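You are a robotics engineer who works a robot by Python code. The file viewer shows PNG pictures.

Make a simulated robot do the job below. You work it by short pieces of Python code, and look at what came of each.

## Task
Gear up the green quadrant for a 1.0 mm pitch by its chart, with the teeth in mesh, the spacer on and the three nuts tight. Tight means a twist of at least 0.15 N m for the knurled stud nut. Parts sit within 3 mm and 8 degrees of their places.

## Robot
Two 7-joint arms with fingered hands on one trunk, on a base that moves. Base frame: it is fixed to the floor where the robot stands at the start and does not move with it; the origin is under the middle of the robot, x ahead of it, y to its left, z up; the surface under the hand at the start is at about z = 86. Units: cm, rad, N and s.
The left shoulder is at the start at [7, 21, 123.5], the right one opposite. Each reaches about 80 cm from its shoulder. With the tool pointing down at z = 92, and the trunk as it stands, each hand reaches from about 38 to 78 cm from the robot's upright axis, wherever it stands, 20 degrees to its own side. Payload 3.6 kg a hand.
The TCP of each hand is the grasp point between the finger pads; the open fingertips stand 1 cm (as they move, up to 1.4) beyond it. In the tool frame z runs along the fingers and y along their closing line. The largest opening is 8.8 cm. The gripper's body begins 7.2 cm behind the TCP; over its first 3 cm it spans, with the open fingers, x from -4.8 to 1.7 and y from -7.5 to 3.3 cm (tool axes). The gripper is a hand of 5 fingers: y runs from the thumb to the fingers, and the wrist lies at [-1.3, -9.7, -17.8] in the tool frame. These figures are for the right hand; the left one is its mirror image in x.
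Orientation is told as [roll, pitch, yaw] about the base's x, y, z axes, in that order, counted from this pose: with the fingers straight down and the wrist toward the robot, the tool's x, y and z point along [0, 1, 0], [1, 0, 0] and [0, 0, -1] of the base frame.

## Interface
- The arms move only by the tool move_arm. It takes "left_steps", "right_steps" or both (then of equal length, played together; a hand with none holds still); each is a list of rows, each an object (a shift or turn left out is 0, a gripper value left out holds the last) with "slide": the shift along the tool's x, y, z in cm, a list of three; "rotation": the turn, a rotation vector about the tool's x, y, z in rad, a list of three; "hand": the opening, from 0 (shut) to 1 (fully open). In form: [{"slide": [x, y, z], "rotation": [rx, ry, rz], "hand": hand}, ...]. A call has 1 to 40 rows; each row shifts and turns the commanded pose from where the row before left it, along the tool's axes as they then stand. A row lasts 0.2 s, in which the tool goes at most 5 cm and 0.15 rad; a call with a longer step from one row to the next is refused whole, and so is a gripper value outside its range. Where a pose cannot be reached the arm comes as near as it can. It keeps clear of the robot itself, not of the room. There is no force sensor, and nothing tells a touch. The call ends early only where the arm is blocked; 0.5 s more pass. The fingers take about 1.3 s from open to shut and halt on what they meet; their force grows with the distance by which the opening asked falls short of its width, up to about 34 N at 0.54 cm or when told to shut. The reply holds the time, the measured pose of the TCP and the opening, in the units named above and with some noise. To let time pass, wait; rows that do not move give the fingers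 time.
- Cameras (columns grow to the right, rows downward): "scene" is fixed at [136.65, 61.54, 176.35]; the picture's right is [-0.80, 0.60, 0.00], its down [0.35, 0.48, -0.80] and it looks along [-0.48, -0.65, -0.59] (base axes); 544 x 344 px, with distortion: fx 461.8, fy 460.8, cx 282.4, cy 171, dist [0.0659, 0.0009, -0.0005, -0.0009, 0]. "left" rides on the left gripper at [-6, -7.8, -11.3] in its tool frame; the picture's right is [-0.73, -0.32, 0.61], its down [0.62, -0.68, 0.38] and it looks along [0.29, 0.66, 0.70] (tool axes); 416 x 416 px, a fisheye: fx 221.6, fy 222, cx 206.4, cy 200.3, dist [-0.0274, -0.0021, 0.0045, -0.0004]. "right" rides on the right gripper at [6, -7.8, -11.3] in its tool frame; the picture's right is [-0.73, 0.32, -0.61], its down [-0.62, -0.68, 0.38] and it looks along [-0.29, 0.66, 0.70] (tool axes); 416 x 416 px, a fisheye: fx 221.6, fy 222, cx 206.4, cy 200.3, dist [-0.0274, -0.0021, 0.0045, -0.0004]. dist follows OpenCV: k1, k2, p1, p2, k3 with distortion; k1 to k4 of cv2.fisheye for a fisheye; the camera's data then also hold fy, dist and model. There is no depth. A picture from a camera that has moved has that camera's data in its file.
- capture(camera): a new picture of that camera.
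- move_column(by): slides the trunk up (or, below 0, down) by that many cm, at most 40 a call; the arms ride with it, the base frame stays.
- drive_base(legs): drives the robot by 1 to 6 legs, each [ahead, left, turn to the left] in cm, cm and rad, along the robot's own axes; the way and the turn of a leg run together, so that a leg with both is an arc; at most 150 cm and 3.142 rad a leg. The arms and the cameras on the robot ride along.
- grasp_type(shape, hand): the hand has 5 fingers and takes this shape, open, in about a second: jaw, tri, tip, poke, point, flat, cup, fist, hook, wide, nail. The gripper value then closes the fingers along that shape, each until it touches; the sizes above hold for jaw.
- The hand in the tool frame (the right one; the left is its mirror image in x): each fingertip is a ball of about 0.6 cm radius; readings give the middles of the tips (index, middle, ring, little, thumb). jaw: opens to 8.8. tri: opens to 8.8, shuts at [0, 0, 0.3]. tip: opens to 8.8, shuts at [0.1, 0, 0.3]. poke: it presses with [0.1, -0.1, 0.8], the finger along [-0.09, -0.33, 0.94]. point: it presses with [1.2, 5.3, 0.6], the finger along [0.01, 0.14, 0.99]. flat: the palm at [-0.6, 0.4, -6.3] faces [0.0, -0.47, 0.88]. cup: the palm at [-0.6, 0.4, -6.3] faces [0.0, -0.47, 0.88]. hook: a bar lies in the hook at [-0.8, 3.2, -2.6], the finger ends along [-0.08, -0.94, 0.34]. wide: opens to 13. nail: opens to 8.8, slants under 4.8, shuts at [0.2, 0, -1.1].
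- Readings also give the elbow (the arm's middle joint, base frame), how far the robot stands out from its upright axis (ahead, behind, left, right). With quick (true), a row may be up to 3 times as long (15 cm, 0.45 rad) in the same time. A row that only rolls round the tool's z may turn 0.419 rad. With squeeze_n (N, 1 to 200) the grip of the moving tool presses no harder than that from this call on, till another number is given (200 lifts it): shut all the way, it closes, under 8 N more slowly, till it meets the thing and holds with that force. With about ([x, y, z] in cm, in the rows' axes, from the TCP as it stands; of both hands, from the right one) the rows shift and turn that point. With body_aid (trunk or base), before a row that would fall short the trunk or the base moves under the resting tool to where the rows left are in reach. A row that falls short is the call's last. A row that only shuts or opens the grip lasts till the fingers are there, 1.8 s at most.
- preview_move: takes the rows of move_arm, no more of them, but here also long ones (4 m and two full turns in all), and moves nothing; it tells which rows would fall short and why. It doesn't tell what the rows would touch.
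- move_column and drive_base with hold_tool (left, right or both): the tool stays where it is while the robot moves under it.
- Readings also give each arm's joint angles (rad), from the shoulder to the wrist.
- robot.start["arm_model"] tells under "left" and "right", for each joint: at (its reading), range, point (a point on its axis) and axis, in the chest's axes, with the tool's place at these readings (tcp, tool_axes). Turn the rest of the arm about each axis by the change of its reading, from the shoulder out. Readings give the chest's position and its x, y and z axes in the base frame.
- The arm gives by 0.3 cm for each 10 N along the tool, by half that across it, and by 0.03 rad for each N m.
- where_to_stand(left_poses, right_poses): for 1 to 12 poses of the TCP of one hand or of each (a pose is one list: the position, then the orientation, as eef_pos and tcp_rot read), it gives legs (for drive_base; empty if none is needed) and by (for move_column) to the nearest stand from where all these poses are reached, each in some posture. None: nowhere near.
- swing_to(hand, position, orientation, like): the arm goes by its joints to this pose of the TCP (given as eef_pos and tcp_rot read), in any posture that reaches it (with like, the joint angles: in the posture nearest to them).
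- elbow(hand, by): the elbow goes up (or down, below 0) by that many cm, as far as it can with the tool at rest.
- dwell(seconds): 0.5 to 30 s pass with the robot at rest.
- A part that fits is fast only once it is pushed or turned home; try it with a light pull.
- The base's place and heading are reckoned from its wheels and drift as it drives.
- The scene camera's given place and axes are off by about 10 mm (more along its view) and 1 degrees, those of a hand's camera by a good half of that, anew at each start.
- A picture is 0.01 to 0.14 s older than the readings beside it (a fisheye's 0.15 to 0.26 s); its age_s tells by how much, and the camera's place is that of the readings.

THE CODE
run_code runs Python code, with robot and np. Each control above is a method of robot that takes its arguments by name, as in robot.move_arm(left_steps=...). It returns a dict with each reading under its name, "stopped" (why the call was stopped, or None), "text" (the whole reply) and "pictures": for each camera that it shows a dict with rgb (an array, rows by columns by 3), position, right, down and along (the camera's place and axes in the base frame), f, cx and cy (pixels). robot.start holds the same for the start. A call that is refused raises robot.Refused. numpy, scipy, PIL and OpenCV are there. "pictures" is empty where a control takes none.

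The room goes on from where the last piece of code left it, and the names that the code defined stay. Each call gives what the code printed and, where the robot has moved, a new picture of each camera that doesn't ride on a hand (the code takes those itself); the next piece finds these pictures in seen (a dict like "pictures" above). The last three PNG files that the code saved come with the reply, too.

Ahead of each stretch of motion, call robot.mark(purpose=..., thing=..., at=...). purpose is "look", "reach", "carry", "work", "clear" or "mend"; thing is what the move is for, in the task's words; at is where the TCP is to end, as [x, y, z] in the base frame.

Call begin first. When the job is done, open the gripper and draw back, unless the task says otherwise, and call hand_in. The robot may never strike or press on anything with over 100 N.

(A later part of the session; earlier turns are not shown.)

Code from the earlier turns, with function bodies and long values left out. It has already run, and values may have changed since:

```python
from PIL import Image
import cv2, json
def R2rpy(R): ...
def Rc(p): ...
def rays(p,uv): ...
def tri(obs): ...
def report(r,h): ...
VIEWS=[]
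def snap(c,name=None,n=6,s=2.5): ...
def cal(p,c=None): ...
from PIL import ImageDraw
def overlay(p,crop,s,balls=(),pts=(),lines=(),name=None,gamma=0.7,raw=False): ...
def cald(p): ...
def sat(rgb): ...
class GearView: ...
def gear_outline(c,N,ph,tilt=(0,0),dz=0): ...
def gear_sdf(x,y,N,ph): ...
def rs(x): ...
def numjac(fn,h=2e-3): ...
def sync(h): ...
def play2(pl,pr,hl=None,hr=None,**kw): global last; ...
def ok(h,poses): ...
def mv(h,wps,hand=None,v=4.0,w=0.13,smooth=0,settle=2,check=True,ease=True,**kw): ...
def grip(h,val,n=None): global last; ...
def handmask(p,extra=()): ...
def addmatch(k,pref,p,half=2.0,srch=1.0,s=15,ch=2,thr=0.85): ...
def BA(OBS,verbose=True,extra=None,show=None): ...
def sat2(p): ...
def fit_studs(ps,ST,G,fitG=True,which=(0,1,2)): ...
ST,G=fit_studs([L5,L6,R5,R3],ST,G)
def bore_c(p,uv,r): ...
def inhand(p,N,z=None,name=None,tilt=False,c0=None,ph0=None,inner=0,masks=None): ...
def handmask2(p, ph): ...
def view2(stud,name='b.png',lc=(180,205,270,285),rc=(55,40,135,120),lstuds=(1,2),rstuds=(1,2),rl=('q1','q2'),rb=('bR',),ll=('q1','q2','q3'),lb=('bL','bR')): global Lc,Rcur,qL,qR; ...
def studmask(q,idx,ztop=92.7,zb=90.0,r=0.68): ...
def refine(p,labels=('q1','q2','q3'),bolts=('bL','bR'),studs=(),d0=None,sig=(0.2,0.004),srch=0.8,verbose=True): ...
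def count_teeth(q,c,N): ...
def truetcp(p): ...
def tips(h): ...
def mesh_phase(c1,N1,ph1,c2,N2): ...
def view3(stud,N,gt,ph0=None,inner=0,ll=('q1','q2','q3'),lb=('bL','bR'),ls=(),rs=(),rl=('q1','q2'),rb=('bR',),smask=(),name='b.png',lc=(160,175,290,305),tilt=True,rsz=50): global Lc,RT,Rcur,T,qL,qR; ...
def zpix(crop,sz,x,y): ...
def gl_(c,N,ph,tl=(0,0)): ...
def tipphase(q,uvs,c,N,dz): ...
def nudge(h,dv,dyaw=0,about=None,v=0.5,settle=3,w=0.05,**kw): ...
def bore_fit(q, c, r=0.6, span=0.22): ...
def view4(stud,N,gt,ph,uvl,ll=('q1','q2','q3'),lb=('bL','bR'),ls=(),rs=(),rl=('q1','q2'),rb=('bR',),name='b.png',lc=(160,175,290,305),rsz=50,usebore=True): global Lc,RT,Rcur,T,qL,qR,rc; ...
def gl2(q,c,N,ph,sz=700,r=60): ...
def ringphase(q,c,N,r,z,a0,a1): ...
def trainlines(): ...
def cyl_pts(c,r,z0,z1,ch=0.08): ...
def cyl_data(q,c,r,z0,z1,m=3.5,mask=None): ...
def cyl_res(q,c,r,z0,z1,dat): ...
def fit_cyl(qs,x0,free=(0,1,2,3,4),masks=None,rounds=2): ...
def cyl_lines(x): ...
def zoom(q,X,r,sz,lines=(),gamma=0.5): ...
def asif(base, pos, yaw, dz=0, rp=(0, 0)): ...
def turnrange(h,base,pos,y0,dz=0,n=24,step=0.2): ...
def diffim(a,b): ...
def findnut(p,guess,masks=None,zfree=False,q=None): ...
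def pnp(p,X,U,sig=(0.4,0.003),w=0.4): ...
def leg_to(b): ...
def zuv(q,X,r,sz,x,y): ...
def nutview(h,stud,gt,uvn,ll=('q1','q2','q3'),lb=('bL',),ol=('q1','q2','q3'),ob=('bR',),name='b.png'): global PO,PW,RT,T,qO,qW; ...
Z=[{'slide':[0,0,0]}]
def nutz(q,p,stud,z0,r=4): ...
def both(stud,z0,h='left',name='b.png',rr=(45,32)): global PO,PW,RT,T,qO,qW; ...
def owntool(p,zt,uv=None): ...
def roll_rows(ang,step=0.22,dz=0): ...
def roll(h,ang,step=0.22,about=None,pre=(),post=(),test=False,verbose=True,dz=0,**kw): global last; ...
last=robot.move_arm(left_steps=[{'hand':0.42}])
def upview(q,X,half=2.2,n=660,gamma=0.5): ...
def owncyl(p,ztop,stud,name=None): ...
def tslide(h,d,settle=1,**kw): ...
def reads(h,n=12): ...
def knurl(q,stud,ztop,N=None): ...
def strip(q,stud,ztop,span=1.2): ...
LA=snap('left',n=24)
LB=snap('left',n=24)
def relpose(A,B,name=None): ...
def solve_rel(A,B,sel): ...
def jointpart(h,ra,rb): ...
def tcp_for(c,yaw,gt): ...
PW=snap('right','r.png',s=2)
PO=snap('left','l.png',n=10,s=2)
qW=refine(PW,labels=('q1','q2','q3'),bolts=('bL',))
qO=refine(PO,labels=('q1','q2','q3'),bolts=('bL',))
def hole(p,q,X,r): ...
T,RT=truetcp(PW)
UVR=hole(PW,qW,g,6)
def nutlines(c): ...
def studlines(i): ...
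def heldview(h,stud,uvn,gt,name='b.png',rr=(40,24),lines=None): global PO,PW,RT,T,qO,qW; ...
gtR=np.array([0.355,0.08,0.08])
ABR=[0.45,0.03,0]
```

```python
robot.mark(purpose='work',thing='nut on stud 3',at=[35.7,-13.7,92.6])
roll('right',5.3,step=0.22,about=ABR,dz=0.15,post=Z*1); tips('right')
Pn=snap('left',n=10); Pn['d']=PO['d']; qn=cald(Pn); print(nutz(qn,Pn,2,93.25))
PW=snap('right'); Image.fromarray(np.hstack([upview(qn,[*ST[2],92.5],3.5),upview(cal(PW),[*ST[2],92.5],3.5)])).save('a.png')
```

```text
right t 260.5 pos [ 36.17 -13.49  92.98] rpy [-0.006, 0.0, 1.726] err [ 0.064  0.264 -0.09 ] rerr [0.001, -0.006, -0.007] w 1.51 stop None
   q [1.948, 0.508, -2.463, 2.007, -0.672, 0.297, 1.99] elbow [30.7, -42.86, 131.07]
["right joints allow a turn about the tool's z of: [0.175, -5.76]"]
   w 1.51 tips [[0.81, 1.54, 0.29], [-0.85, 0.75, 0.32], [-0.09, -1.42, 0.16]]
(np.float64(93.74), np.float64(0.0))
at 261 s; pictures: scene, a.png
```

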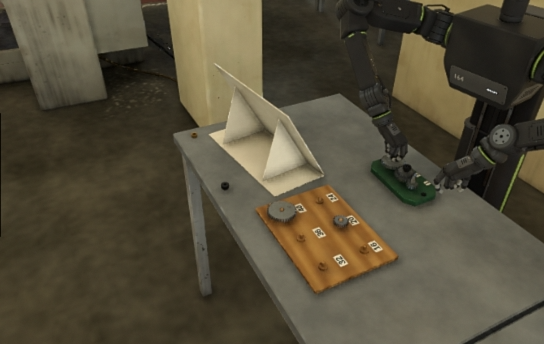

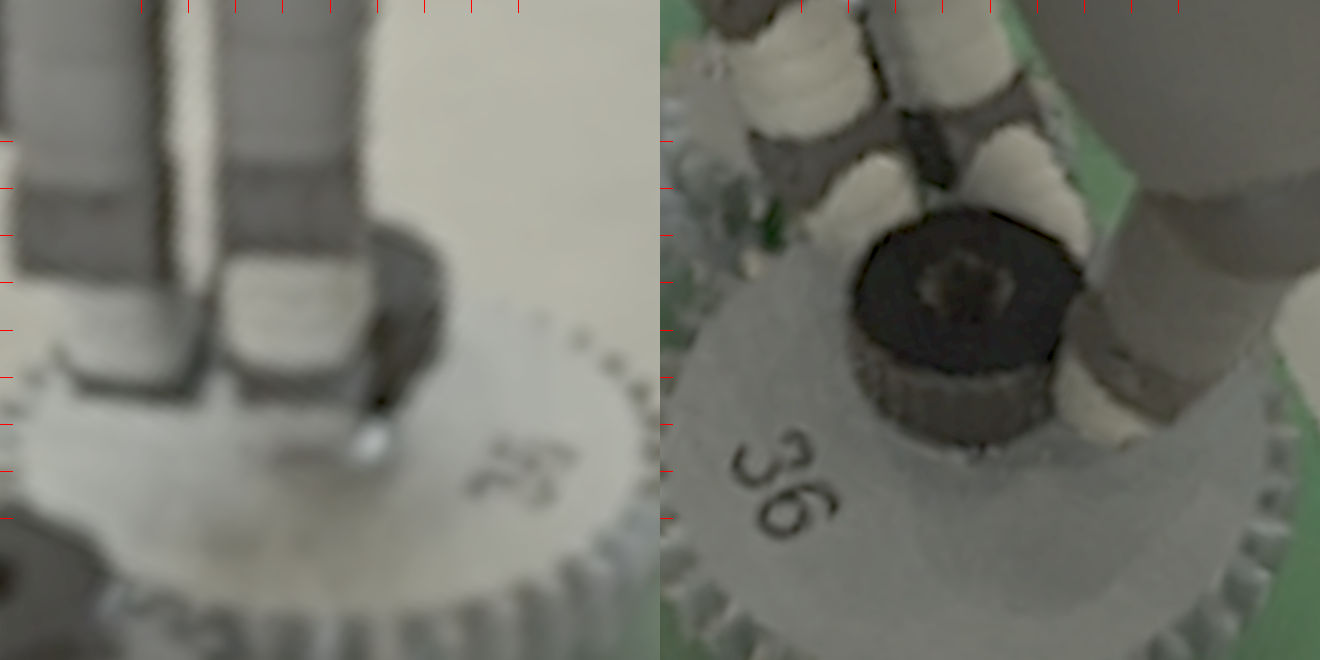

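```python
def owncyl(p,ztop,stud,name=None,g0=(0.0,-0.15)):
    q=cal(p); g=p['tcp']+p['R']@np.array([*g0,0])
    x=fit_cyl([q],[g[0],g[1],1.22,ztop-1.1,ztop],free=(0,1),masks=[handmask2(p,p)])
    # tool coordinates straight from the camera's mount, free of reading noise
    cam_t=CAMT[p['name']]; t=cam_t+p['R'].T@(np.array([x[0],x[1],ztop])-q['position'])
    if name: Image.fromarray(zoom(q,[x[0],x[1],ztop-0.6],45,700,cyl_lines(x))).save(name)
    return t,x
CAMT={}
for h in ('left','right'):
    A=np.array([v['R'].T@(cal(v)['position']-v['tcp']) for v in VIEWS[60:] if v['name']==h]); CAMT[h]=np.median(A,0); print(h,CAMT[h],A.std(0))
grip('right',0.45)
AB=[0,-0.27,0]
pre=[{'slide':[0.45,0.27,0.15]}]
print(roll('right',-5.75,step=0.36,about=AB,pre=pre,dz=0.12,post=Z*2,test=True))
roll('right',-5.75,step=0.36,about=AB,pre=pre,dz=0.12,post=Z*2)
PW=snap('right'); print(owncyl(PW,93.22,2,'b.png'))
Pn=snap('left',n=10); Pn['d']=PO['d']; qn=cald(Pn); print(nutz(qn,Pn,2,93.25))
Image.fromarray(upview(qn,[*ST[2],92.5],3.5)).save('a.png')
```

```text
left [ -6.212  -8.333 -11.957] [0.105 0.098 0.077]
right [  6.145  -8.274 -11.579] [0.068 0.068 0.078]
right t 262.4 pos [ 36.   -13.62  92.99] rpy [-0.007, 0.001, 1.727] err [-0.106  0.134 -0.08 ] rerr [0.0, -0.007, -0.006] w 4.05 stop None
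   q [1.946, 0.506, -2.464, 2.009, -0.672, 0.293, 1.988] elbow [30.7, -42.86, 131.07]
   tips [[0.74, 2.6, 0.29], [-0.78, 2.68, 0.23], [-0.18, -2.59, 0.16]]
every row is in reach
right t 266.7 pos [ 35.76 -13.44  92.59] rpy [-0.008, -0.001, 1.195] err [ 0.     0.135 -0.21 ] rerr [-0.002, -0.008, -0.005] w 4.05 stop None
   q [1.908, 0.578, -2.433, 2.203, -2.492, 0.344, -2.122] elbow [30.33, -44.97, 129.86]
["right joints allow a turn about the tool's z of: [5.76, -0.175]"]
(array([-0.01 , -0.206, -0.73 ]), array([ 35.536, -13.627,   1.22 ,  92.12 ,  93.22 ]))
(np.float64(93.39), np.float64(0.1))
at 267 s; pictures: scene, b.png, a.png
```

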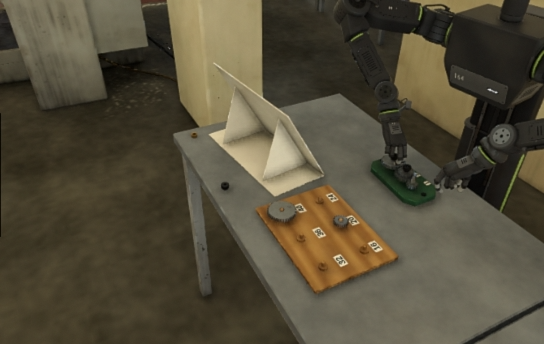

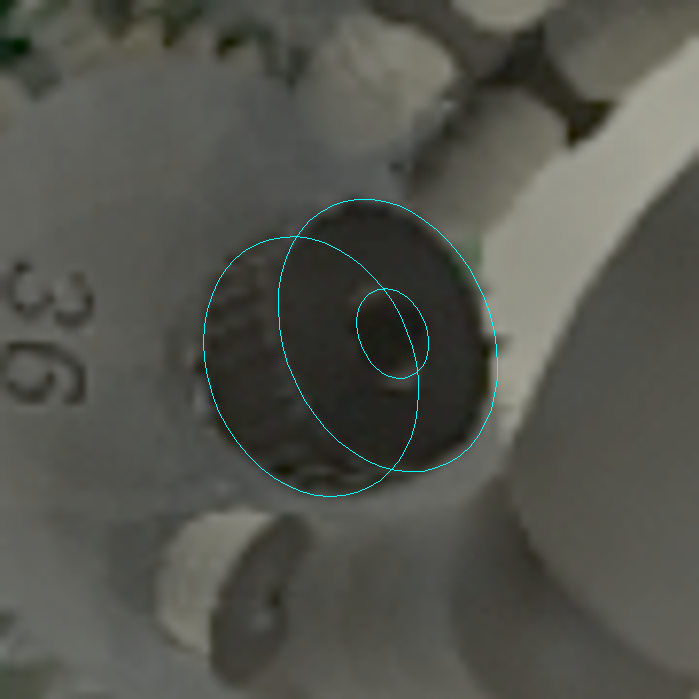

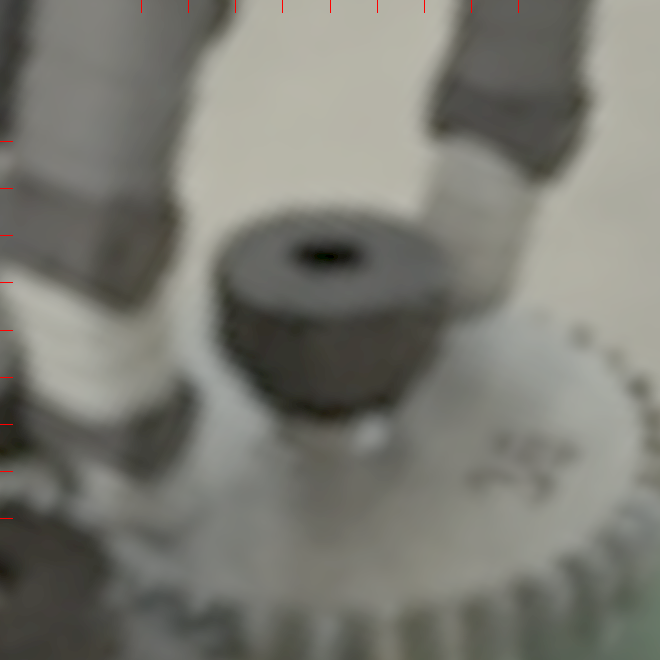

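```python
def obs(o,stud,z0,name='a.png'):
    global PO,qO
    Pn=snap(o,n=10); qO=refine(Pn,labels=('q1','q2','q3'),bolts=('bL',),d0=PO.get('d') if PO['name']==o else None,verbose=False); PO=Pn
    z=nutz(qO,PO,stud,z0); z=nutz(qO,PO,stud,z[0])
    if name: Image.fromarray(upview(qO,[*ST[stud],92.5],3.5)).save(name)
    return z
print('before',obs('left',2,93.3,None))
def stroke(h,ang,n=12,dz=0.08,pre=None,step=0.26):
    global last
    if pre is not None: tslide(h,pre,settle=0)
    last=robot.move_arm(**{h+'_steps':[{'hand':0}]},squeeze_n=n); tips(h)
    roll(h,ang,step=step,about=AB,dz=dz); tips(h)
def back(h,ang,op=0.44,dz=0.0):
    global last
    last=robot.move_arm(**{h+'_steps':[{'hand':op}]})
    roll(h,-ang,step=0.37,about=AB,dz=dz,post=Z*1)
print(roll('right',5.75,step=0.26,about=AB,test=True))
stroke('right',5.75,pre=[0,-0.03,-0.15])
back('right',5.75)
z=obs('left',2,93.2); print('after',z)
PW=snap('right'); print(owncyl(PW,z[0],2,'b.png'))
```

```text
before (np.float64(93.31), np.float64(0.3))
every row is in reach
right t 267.3 pos [ 35.86 -13.43  92.85] rpy [-0.006, 0.001, 1.193] err [ 0.111  0.173 -0.1  ] rerr [-0.003, -0.005, -0.007] w 4.05 stop None
   q [1.913, 0.578, -2.433, 2.206, -2.487, 0.344, -2.121] elbow [29.94, -44.68, 129.77]
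   w 1.66 tips [[0.8, 1.09, 0.39], [-0.74, 0.97, 0.42], [-0.01, -2.05, 0.19]]
right t 275.0 pos [ 35.64 -13.34  92.47] rpy [0.0, 0.004, 1.73] err [ 0.033  0.248 -0.4  ] rerr [-0.004, -0.001, -0.003] w 1.38 stop None
   q [1.934, 0.501, -2.468, 2.016, -0.696, 0.279, 2.009] elbow [30.97, -42.62, 130.95]
["right joints allow a turn about the tool's z of: [0.175, -5.76]"]
   w 1.38 tips [[0.74, 1.28, 0.28], [-0.62, 0.93, 0.42], [-0.02, -1.8, 0.29]]
right t 280.8 pos [ 35.65 -13.47  92.75] rpy [-0.006, -0.002, 1.197] err [-0.099  0.133 -0.12 ] rerr [-0.0, -0.006, -0.003] w 3.89 stop None
   q [1.915, 0.572, -2.443, 2.204, -2.506, 0.333, -2.105] elbow [30.62, -44.72, 130.22]
["right joints allow a turn about the tool's z of: [5.76, -0.175]"]
after (np.float64(93.18), np.float64(0.3))
(array([-0.048, -0.178, -0.415]), array([ 35.748, -13.671,   1.22 ,  92.08 ,  93.18 ]))
at 281 s; pictures: scene, a.png, b.png
```

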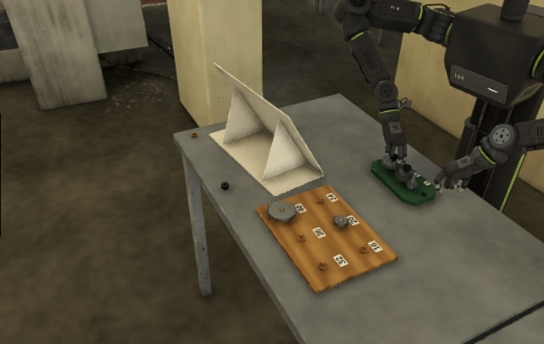

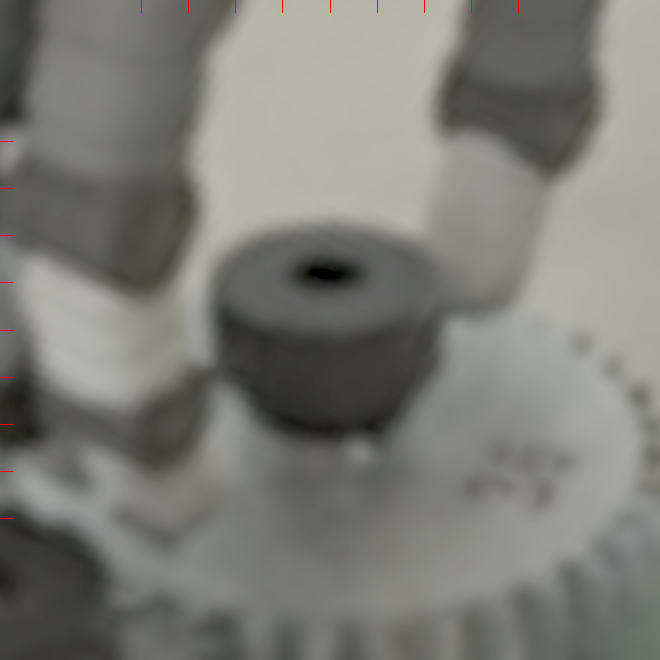

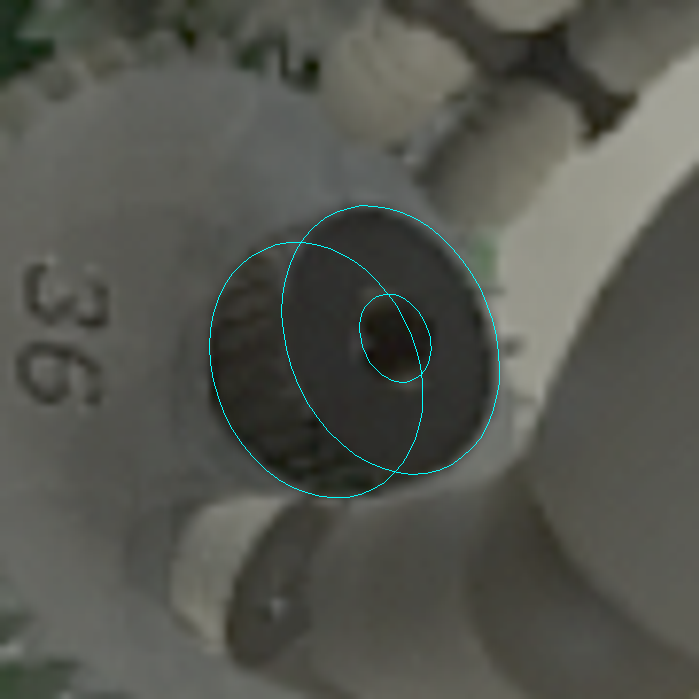

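```python
for i in range(2):
    stroke('right',5.75,dz=0.08)
    tp=np.array(last['right_fingertips']); bad=abs(tp[4,0])>0.4 or min(tp[0,1],tp[1,1])<0.5
    if bad: print('fingers dragged'); break
    back('right',5.75)
    z=obs('left',2,z[0]-0.11); print('after',z)
    PW=snap('right'); t,x=owncyl(PW,z[0],2,'b.png'); print(t)
    if abs(t[0])>0.25 or z[0]<93.0: break
```

```text
w 1.56 tips [[0.83, 1.14, 0.31], [-0.66, 1.09, 0.25], [0.04, -1.95, 0.23]]
right t 287.7 pos [ 35.49 -13.33  92.66] rpy [0.001, -0.002, 1.731] err [-0.117  0.258 -0.13 ] rerr [0.002, 0.001, -0.002] w 1.27 stop None
   q [1.937, 0.506, -2.463, 2.016, -0.681, 0.29, 1.997] elbow [30.81, -42.87, 130.73]
["right joints allow a turn about the tool's z of: [0.175, -5.76]"]
   w 1.27 tips [[0.85, 0.96, 0.32], [-0.7, 1.16, 0.39], [0.11, -1.87, 0.31]]
right t 293.4 pos [ 35.69 -13.39  92.8 ] rpy [-0.002, 0.001, 1.201] err [-0.059  0.213  0.01 ] rerr [-0.002, -0.002, 0.001] w 3.92 stop None
   q [1.922, 0.565, -2.452, 2.199, -2.498, 0.323, -2.107] elbow [30.23, -44.26, 130.13]
["right joints allow a turn about the tool's z of: [5.76, -0.175]"]
after (np.float64(93.07), np.float64(0.1))
[-0.091  0.046 -0.131]
   w 1.59 tips [[0.64, 1.3, 0.45], [-0.8, 1.06, 0.31], [0.0, -1.9, 0.22]]
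right t 300.9 pos [ 35.57 -13.44  92.63] rpy [0.003, -0.001, 1.729] err [-0.037  0.148 -0.08 ] rerr [0.001, 0.003, -0.004] w 1.42 stop None
   q [1.939, 0.506, -2.457, 2.018, -0.695, 0.293, 2.014] elbow [30.84, -42.69, 130.98]
["right joints allow a turn about the tool's z of: [0.175, -5.76]"]
   w 1.42 tips [[0.69, 1.13, 0.42], [-0.68, 1.1, 0.41], [-0.15, -1.9, 0.18]]
right t 306.5 pos [ 35.63 -13.13  92.66] rpy [-0.004, 0.002, 1.204] err [-0.119  0.473 -0.05 ] rerr [-0.003, -0.003, 0.004] w 3.7 stop None
   q [1.918, 0.569, -2.442, 2.201, -2.48, 0.33, -2.128] elbow [30.17, -44.39, 129.96]
["right joints allow a turn about the tool's z of: [5.76, -0.175]"]
after (np.float64(92.97), np.float64(0.4))
[-0.161 -0.071 -0.228]
at 307 s; pictures: scene, a.png, b.png
```

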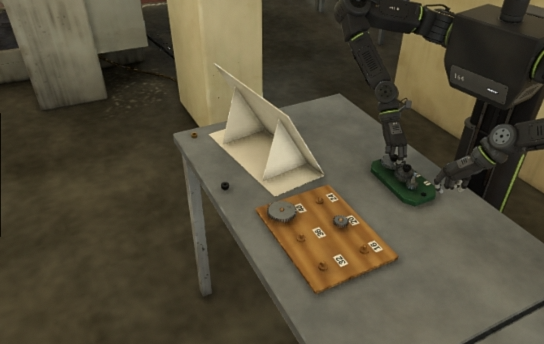

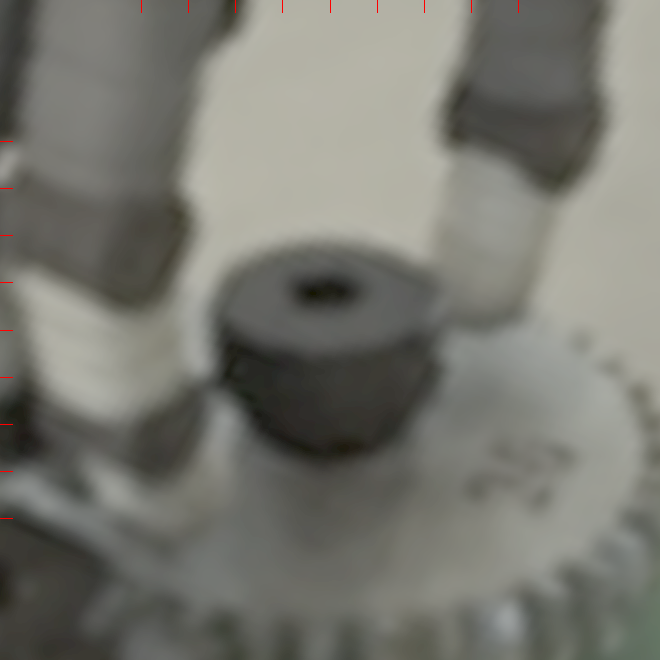

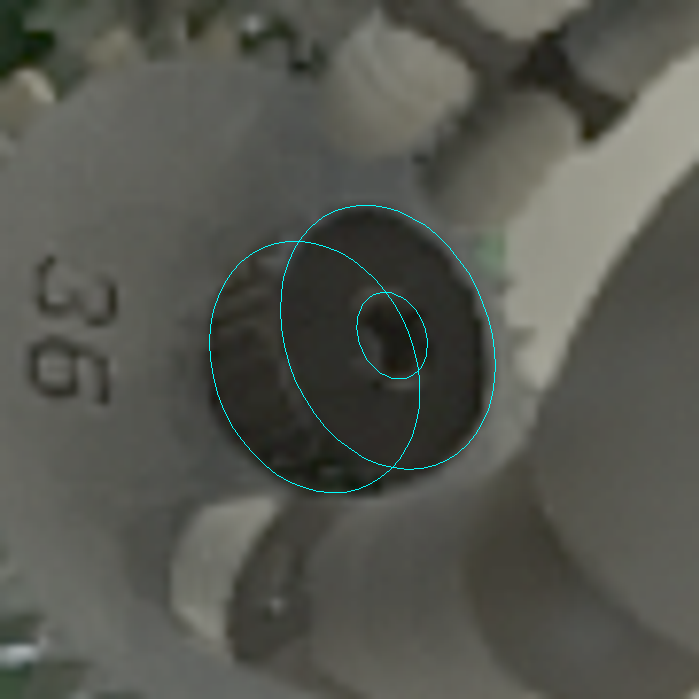

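```python
def dragstate(h,ztop,stud):
    tp=np.array(last[h+'_fingertips'])[[0,1,4]]; p=snap(h,n=3); t,x=owncyl(p,ztop,stud)
    return tp,t,p
def tighten(h,stud,first,nmax,ztop=92.9,st=0.35):
    tp0,t0,p0_=dragstate(h,ztop,stud); print('start',tp0[:,:2].ravel(),t0); tot=0
    for i in range(nmax):
        a=first if i==0 else st
        roll(h,a,step=0.2 if i==0 else 0.18,about=AB,verbose=False,post=Z*1,dz=0.02*a); tot+=a
        tp,t,p=dragstate(h,ztop,stud)
        drag=((tp[:2,0]-tp0[:2,0]).mean()-(tp[2,0]-tp0[2,0]))
        print('%.2f'%tot,'tips',tp[:,:2].ravel(),'nut',t,'drag %.2f'%drag,'yaw',last[h+'_tcp_rot'][2])
        if drag>0.45 or min(tp[:2,1])<0.55 or abs(t[0]-t0[0])>0.45: break
    return p
tslide('right',[-0.05,0,0.15],settle=0)
last=robot.move_arm(right_steps=[{'hand':0}],squeeze_n=25); tips('right')
pA=tighten('right',2,1.5,11)
z=obs('left',2,92.9); print(z)
```

```text
right t 307.1 pos [ 35.73 -13.4   92.59] rpy [0.0, 0.003, 1.2] err [-0.065  0.221  0.03 ] rerr [-0.003, 0.001, 0.0] w 3.7 stop None
   q [1.918, 0.569, -2.443, 2.197, -2.477, 0.325, -2.128] elbow [30.17, -44.39, 129.96]
   w 1.54 tips [[0.68, 1.07, 0.41], [-0.7, 0.86, 0.37], [-0.04, -1.86, 0.25]]
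start [ 0.68  1.07 -0.7   0.86 -0.04 -1.86] [ 0.047 -0.311 -0.33 ]
1.50 tips [ 0.85  1.15 -0.95  0.49 -0.51 -1.67] nut [ 0.346 -0.164 -0.323] drag 0.43 yaw -0.302
(np.float64(92.9), np.float64(0.3))
at 311 s; pictures: scene, a.png
```

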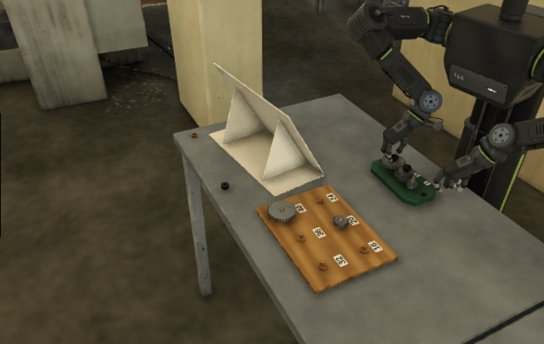

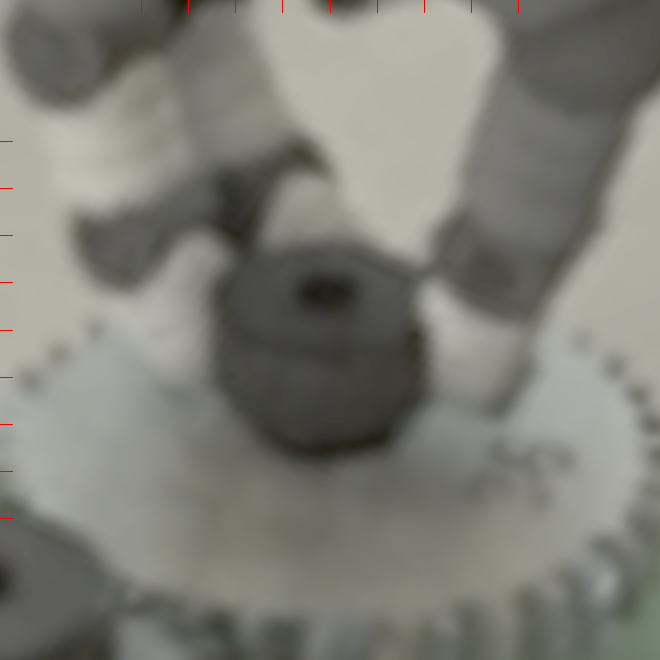

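```python
HM={}
m=np.zeros((416,416),np.uint8)
cv2.fillPoly(m,[np.array([(0,180),(40,185),(100,150),(140,145),(185,160),(222,200),(245,240),(245,300),(190,310),(135,280),(100,320),(100,416),(0,416)])],1)
HM['left']=m>0; HM['right']=HM['left'][:,::-1].copy()
def depthmode(q,uv):
    o=q['position']; r=rays(q,[uv])[0]
    if r[2]<-0.02:
        for z,test in ((91.15,lambda P:np.linalg.norm(P[:2]-ST[2])<3.9 or np.linalg.norm(P[:2]-ST[1])<2.7),(89.9,lambda P:np.linalg.norm(P[:2]-ST[1])<3.5 or np.linalg.norm(P[:2]-ST[0])<1.9)):
            P=o+r*(z-o[2])/r[2]
            if test(P): return ('z',z)
        P=o+r*(87.85-o[2])/r[2]
        if 27<P[0]<44 and -23<P[1]<5: return ('z',87.85)
    if r[0]>0.05:
        nrm=np.array([27.15,0,-14.5]); s=(nrm@(np.array([54.5,0,85.85])-o))/(nrm@r); P=o+r*s
        if s>0 and 85.85<P[2]<113 and -68<P[1]<-26: return ('d',s)
    if r[2]<-0.02:
        P=o+r*(86.8-o[2])/r[2]
        if 22<P[0]<95 and -70<P[1]<150: return ('z',86.8)
    return ('d',350)
def springback(h,op=0.45,name='a.png'):
    global last,SA,SB
    SA=snap(h,n=24); ra=dict(last)
    last=robot.move_arm(**{h+'_steps':[{'hand':op}]}); rb=dict(last); tips(h)
    SB=snap(h,n=24); sb_eval(SA,SB,name); jointpart(h,ra,rb)
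def sb_eval(A,B,name='a.png'):
    qa,ua,ub=relpose(A,B); qa=cal(A); sel=[]
    im=Image.fromarray(A['rgb']).resize((1040,1040),Image.BICUBIC); d=ImageDraw.Draw(im)
    for a,b in zip(ua,ub):
        if HM[A['name']][int(a[1]),int(a[0])] or np.linalg.norm(b-a)>8 or np.linalg.norm(a-[206,200])>192: continue
        md=depthmode(qa,a); sel.append((a,b,md))
        d.line([*(a*2.5),*((a+(b-a)*6)*2.5)],fill=(255,0,0)); d.ellipse([*(a*2.5-2),*(a*2.5+2)],fill=(0,255,0) if md[0]=='z' else (0,0,255))
    np.set_printoptions(precision=4); solve_rel(A,B,sel); np.set_printoptions(precision=3); im.save(name)
springback('right')
print(owncyl(SB,92.9,2)[0])
```

```text
w 4.03 tips [[0.64, 2.62, 0.28], [-0.7, 2.6, 0.37], [-0.02, -2.71, 0.25]]
tool shift [ 0.5218  0.     -0.0752] tool rot [ 0.0004 -0.0022 -0.0003] sd [0.0013 0.0015 0.0036 0.0001 0.0002 0.0001] 73 108
joint part: shift [ 0.369 -0.016 -0.075] rot [ 0.002  0.003 -0.002]
readings: shift [ 0.461  0.066 -0.029] rot [ 0.002 -0.001  0.   ]
[-0.214 -0.15  -0.323]
at 313 s; pictures: scene, a.png
```

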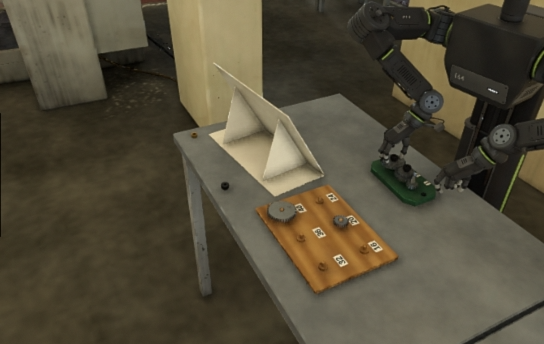

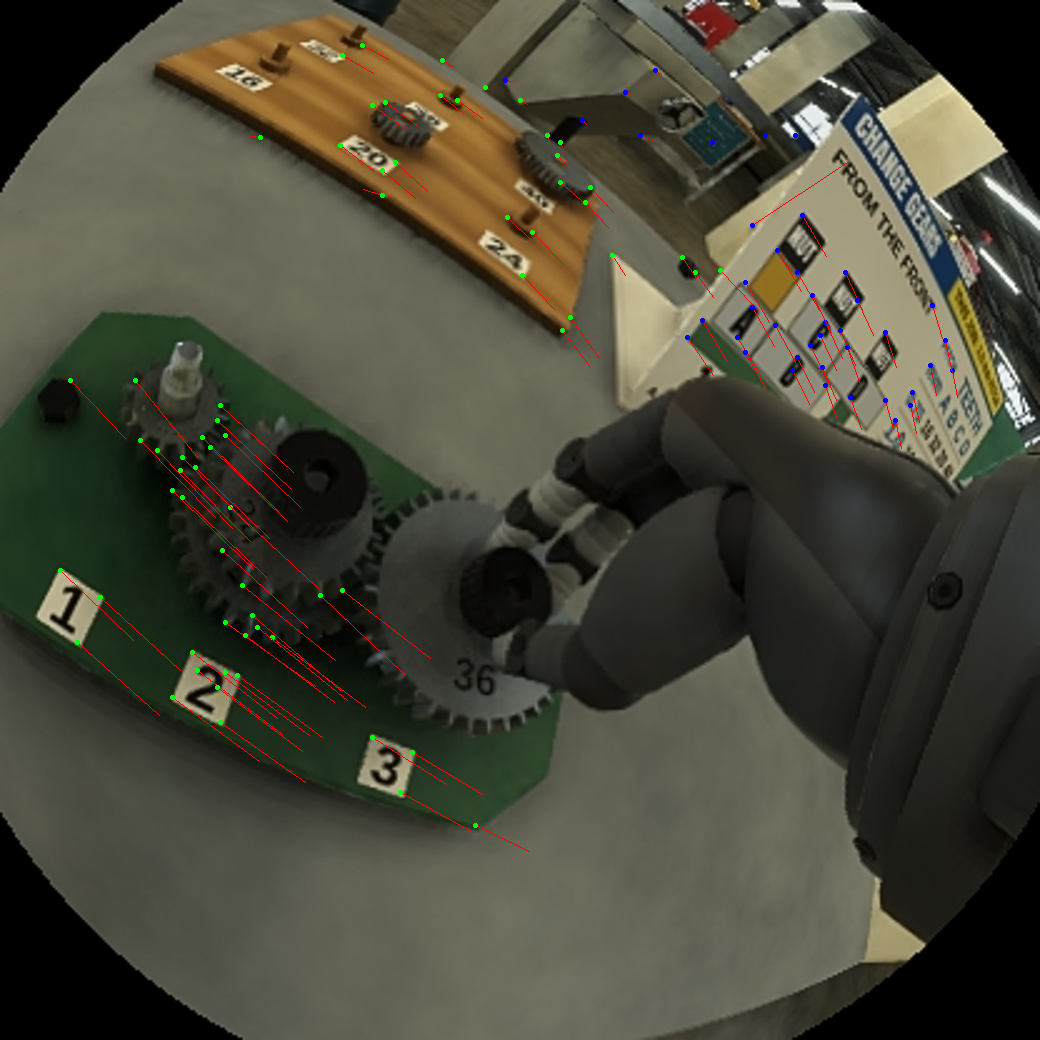

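```python
tslide('right',[-0.12,0,0.0],settle=0)
last=robot.move_arm(right_steps=[{'hand':0}],squeeze_n=14); tips('right')
pA=tighten('right',2,0.5,9,st=0.4)
z=obs('left',2,92.9); print(z)
```

```text
right t 313.9 pos [ 35.99 -13.86  92.59] rpy [0.001, -0.002, -0.302] err [0.07  0.207 0.06 ] rerr [0.0, -0.002, -0.002] w 4.03 stop None
   q [1.864, 0.173, -2.307, 2.262, -2.239, 1.381, -0.569] elbow [33.83, -32.98, 129.95]
   w 1.22 tips [[0.87, 0.95, 0.4], [-0.73, 0.86, 0.32], [-0.15, -1.97, 0.26]]
start [ 0.87  0.95 -0.73  0.86 -0.15 -1.97] [-0.055 -0.254 -0.348]
0.50 tips [ 0.87  0.95 -0.71  1.04 -0.06 -2.06] nut [-0.115 -0.202 -0.246] drag -0.08 yaw -0.797
0.90 tips [ 0.83  0.88 -0.95  0.91  0.25 -1.97] nut [ 0.033 -0.242 -0.327] drag -0.53 yaw -1.201
1.30 tips [ 0.83  0.88 -0.68  0.88 -0.01 -2.08] nut [-0.145 -0.245 -0.24 ] drag -0.14 yaw -1.596
1.70 tips [ 0.83  0.88 -0.78  0.95 -0.26 -1.99] nut [-0.231 -0.243 -0.261] drag 0.06 yaw -2.0
2.10 tips [ 0.74  0.79 -0.79  1.12 -0.07 -1.96] nut [-0.402 -0.106 -0.168] drag -0.18 yaw -2.396
2.50 tips [ 0.68  0.59 -0.68  1.26  0.11 -1.75] nut [ 0.013 -0.161 -0.234] drag -0.33 yaw -2.796
2.90 tips [ 0.71  0.42 -1.02  1.29  0.06 -1.7 ] nut [ 0.094 -0.144 -0.357] drag -0.44 yaw 3.089
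(np.float64(92.93), np.float64(0.4))
at 326 s; pictures: scene, a.png
```

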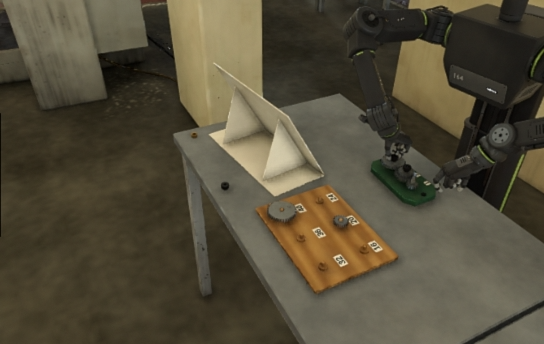

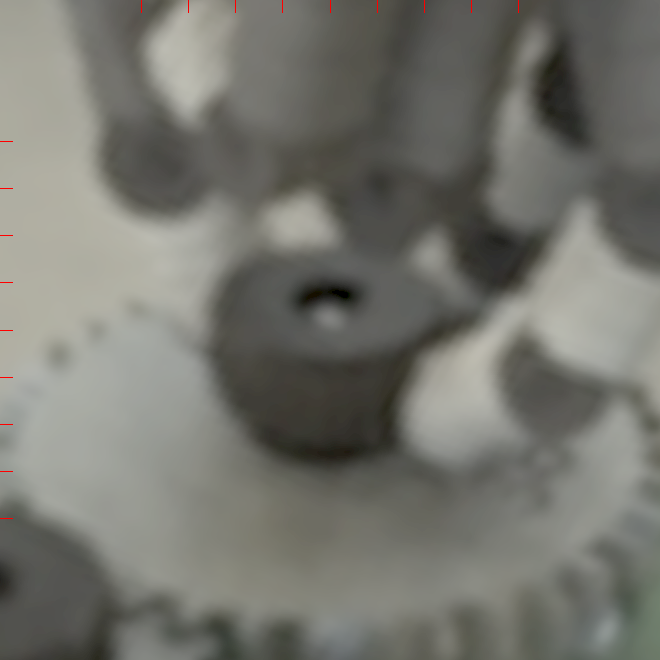

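```python
rv=[v for v in VIEWS if v['name']=='right'][-8:]
ims=[]
for v in rv:
    tp=v['tcp']+v['tips'][[0,1,4]]@v['R'].T
    ims.append(overlay(v,(165,195,245,275),4.1,gamma=0.4)[:328,:328])
Image.fromarray(np.vstack([np.hstack(ims[:4]),np.hstack(ims[4:])])).save('a.png')
for v in rv: print(v['tcp'],R2rpy(v['R'])[2].round(2),v['tips'][[0,1,4]].ravel())
```

```text
[ 35.96 -13.9   92.56] -0.3 [ 0.87  0.95  0.4  -0.73  0.86  0.32 -0.15 -1.97  0.26]
[ 35.75 -13.99  92.6 ] -0.8 [ 0.87  0.95  0.4  -0.71  1.04  0.42 -0.06 -2.06  0.22]
[ 35.68 -14.1   92.64] -1.2 [ 0.83  0.88  0.43 -0.95  0.91  0.3   0.25 -1.97  0.38]
[ 35.41 -14.02  92.66] -1.6 [ 0.83  0.88  0.43 -0.68  0.88  0.3  -0.01 -2.08  0.31]
[ 35.36 -14.01  92.65] -2.0 [ 0.83  0.88  0.43 -0.78  0.95  0.33 -0.26 -1.99  0.2 ]
[ 35.36 -14.26  92.63] -2.4 [ 0.74  0.79  0.28 -0.79  1.12  0.44 -0.07 -1.96  0.33]
[ 35.36 -14.27  92.68] -2.8 [ 0.68  0.59  0.26 -0.68  1.26  0.38  0.11 -1.75  0.2 ]
[ 35.35 -14.38  92.7 ] 3.09 [ 0.71  0.42  0.14 -1.02  1.29  0.35  0.06 -1.7   0.22]
at 326 s; pictures: a.png
```

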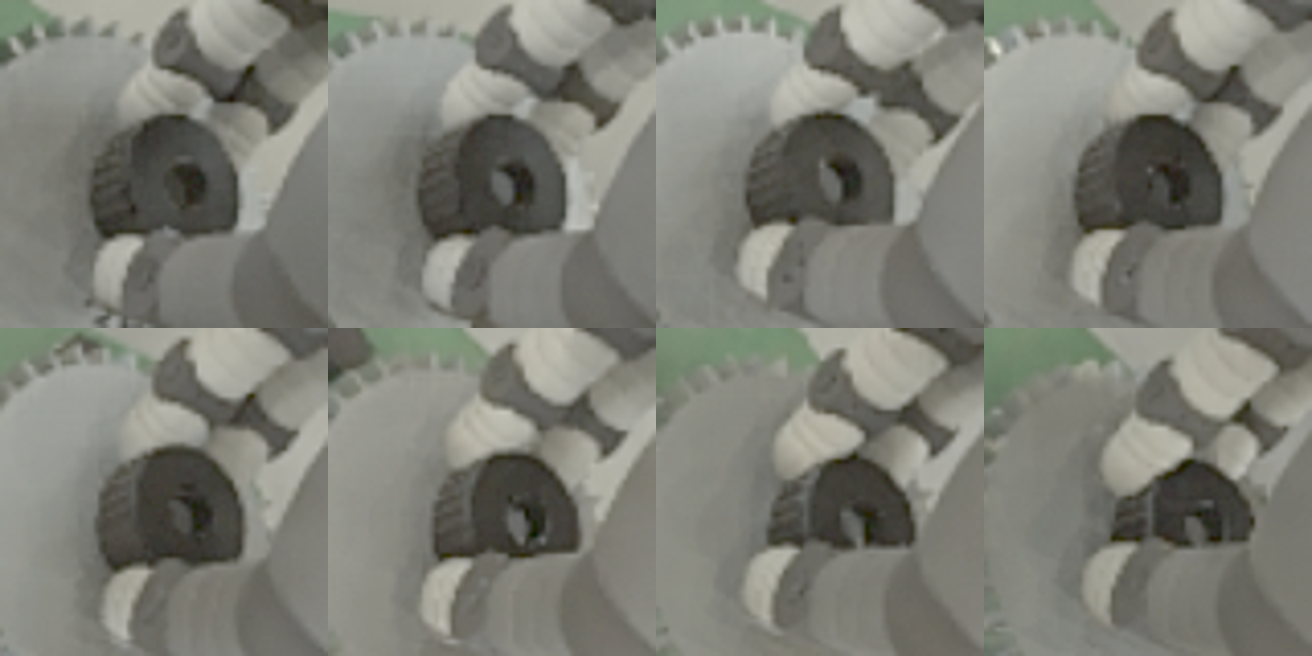

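```python
report(last,'right')
springback('right'); report(last,'right')
print(owncyl(SB,92.9,2,'b.png')[0]); print(obs('left',2,92.9,'c.png'))
```

```text
right t 325.9 pos [ 35.35 -14.38  92.7 ] rpy [0.002, -0.004, 3.089] err [-0.043 -0.408  0.228] rerr [-0.002, 0.004, 0.006] w 1.2 stop None
   q [1.772, 0.246, -2.257, 1.606, -0.7, 1.236, 0.963] elbow [34.05, -34.82, 127.17]
   w 4.05 tips [[0.63, 2.55, 0.3], [-0.74, 2.57, 0.29], [0.1, -2.7, 0.24]]
tool shift [-0.6662 -0.0272 -0.0209] tool rot [ 0.0023 -0.0077  0.009 ] sd [0.0137 0.0082 0.0158 0.0002 0.0005 0.0002] 26 69
joint part: shift [-0.353  0.021 -0.008] rot [ 0.001 -0.006  0.007]
readings: shift [-0.656  0.104  0.079] rot [ 0.002 -0.003  0.005]
right t 327.8 pos [ 35.28 -13.72  92.62] rpy [-0.001, -0.002, 3.084] err [-0.113  0.252  0.148] rerr [0.001, 0.002, 0.001] w 4.05 stop None
   q [1.77, 0.243, -2.253, 1.604, -0.696, 1.229, 0.967] elbow [34.25, -35.1, 127.06]
[-0.183  0.039 -0.195]
(np.float64(92.95), np.float64(0.1))
at 328 s; pictures: scene, a.png, b.png, c.png
```

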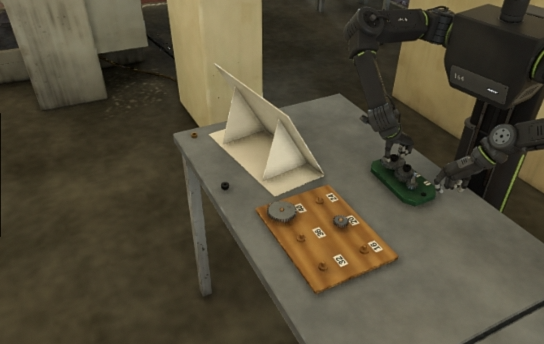

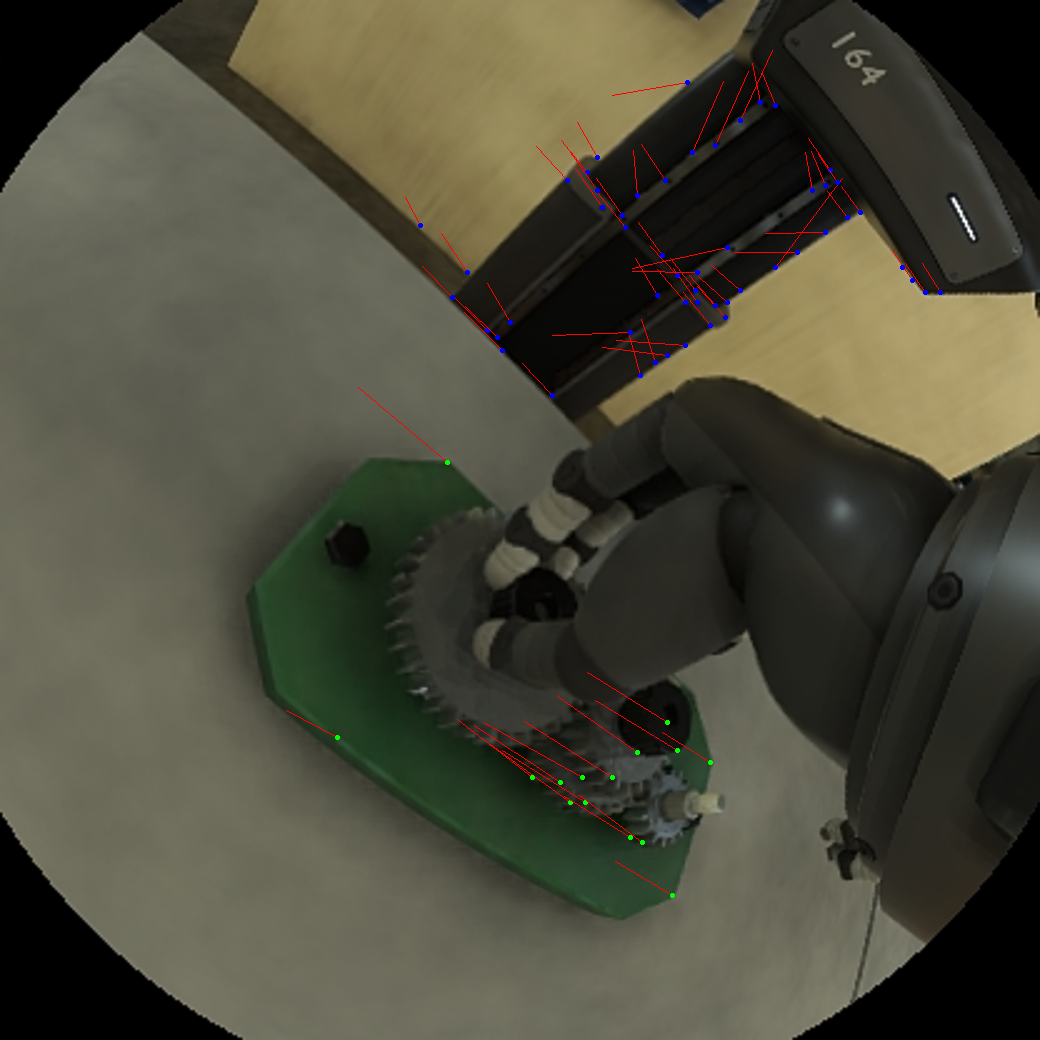

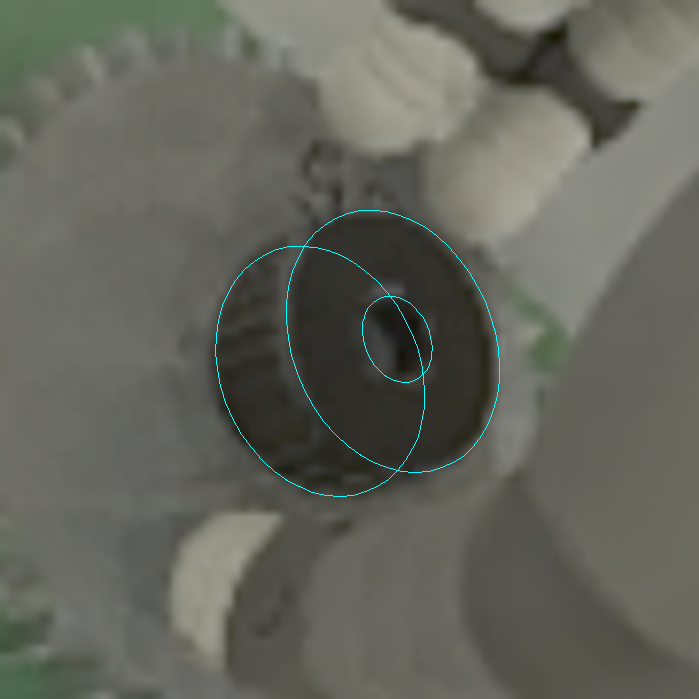

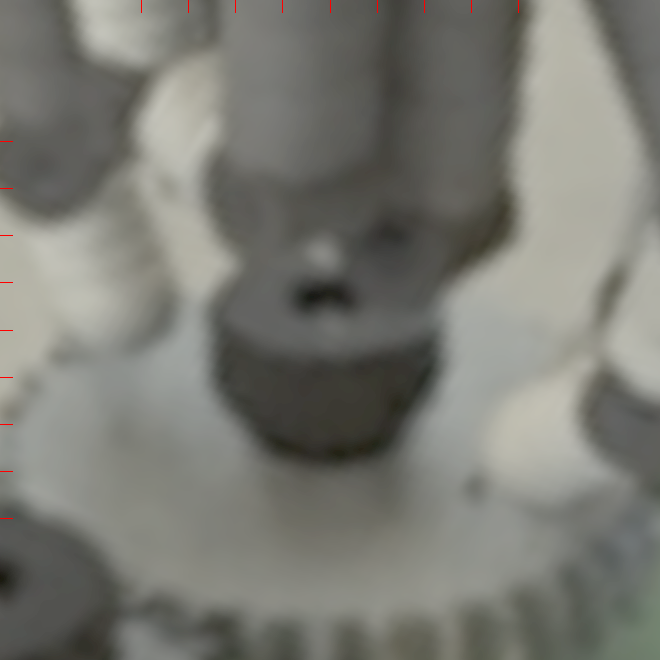

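```python
_dm=depthmode
def depthmode(q,uv):
    md=_dm(q,uv)
    if md==('d',350):
        o=q['position']; r=rays(q,[uv])[0]; bx,by,bh=last['robot x, y, heading']
        if r[0]<-0.2:
            P=o+r*(bx+10-o[0])/r[0]
            if abs(P[1]-by)<16 and P[2]>106: return ('x',bx+10)
            P=o+r*(bx-2-o[0])/r[0]
            if abs(P[1]-by)<12: return ('x',bx-2)
            return ('d',180)
    return md
sb_eval(SA,SB); print('left earlier:'); sb_eval(LA,LB)
tslide('right',[-0.12,0.2,0.17],settle=1)
PW=snap('right',n=3); t,x=owncyl(PW,92.88,2); print(t)
last=robot.move_arm(right_steps=[{'hand':0}],squeeze_n=25); tips('right')
roll('right',0.4,step=0.12,about=AB,post=Z*1); tips('right')
springback('right'); print(owncyl(SA,92.88,2)[0],owncyl(SB,92.88,2)[0])
```

```text
tool shift [-0.5813 -0.1032 -0.0094] tool rot [ 0.002  -0.0108  0.0006] sd [0.0199 0.0071 0.0264 0.0006 0.0006 0.0005] 20 69
left earlier:
tool shift [0.1973 0.0023 0.0196] tool rot [0.0002 0.0014 0.0077] sd [0.0029 0.0031 0.0054 0.0002 0.0004 0.0002] 38 85
right t 328.6 pos [ 35.27 -13.62  92.44] rpy [-0.001, -0.002, 3.084] err [0.07  0.22  0.138] rerr [0.001, 0.002, 0.001] w 4.05 stop None
   q [1.766, 0.241, -2.253, 1.606, -0.7, 1.223, 0.97] elbow [34.07, -34.66, 127.2]
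[-0.126 -0.154 -0.495]
   w 1.53 tips [[0.73, 1.09, 0.25], [-0.89, 0.88, 0.27], [-0.1, -1.83, 0.24]]
right t 332.7 pos [ 35.18 -13.31  92.45] rpy [0.003, 0.005, 2.69] err [-0.047  0.426  0.148] rerr [-0.005, -0.003, 0.007] w 1.01 stop None
   q [1.744, 0.372, -2.225, 1.689, -0.696, 1.031, 1.265] elbow [33.32, -38.82, 126.35]
["right joints allow a turn about the tool's z of: [1.047, -4.887]"]
   w 1.01 tips [[1.23, 0.78, 0.19], [-0.58, 1.05, 0.29], [-0.49, -1.82, 0.21]]
   w 3.98 tips [[0.63, 2.53, 0.21], [-0.67, 2.64, 0.33], [-0.16, -2.66, 0.16]]
tool shift [ 0.2049  0.0078 -0.0287] tool rot [0.0002 0.002  0.0026] sd [0.0064 0.0069 0.0097 0.0002 0.0003 0.0001] 32 55
joint part: shift [ 0.118 -0.015  0.012] rot [-0.     0.003  0.002]
readings: shift [ 0.171 -0.083  0.021] rot [-0.     0.001  0.001]
[-0.016 -0.236 -0.432] [-0.205 -0.247 -0.448]
at 334 s; pictures: scene, a.png
```

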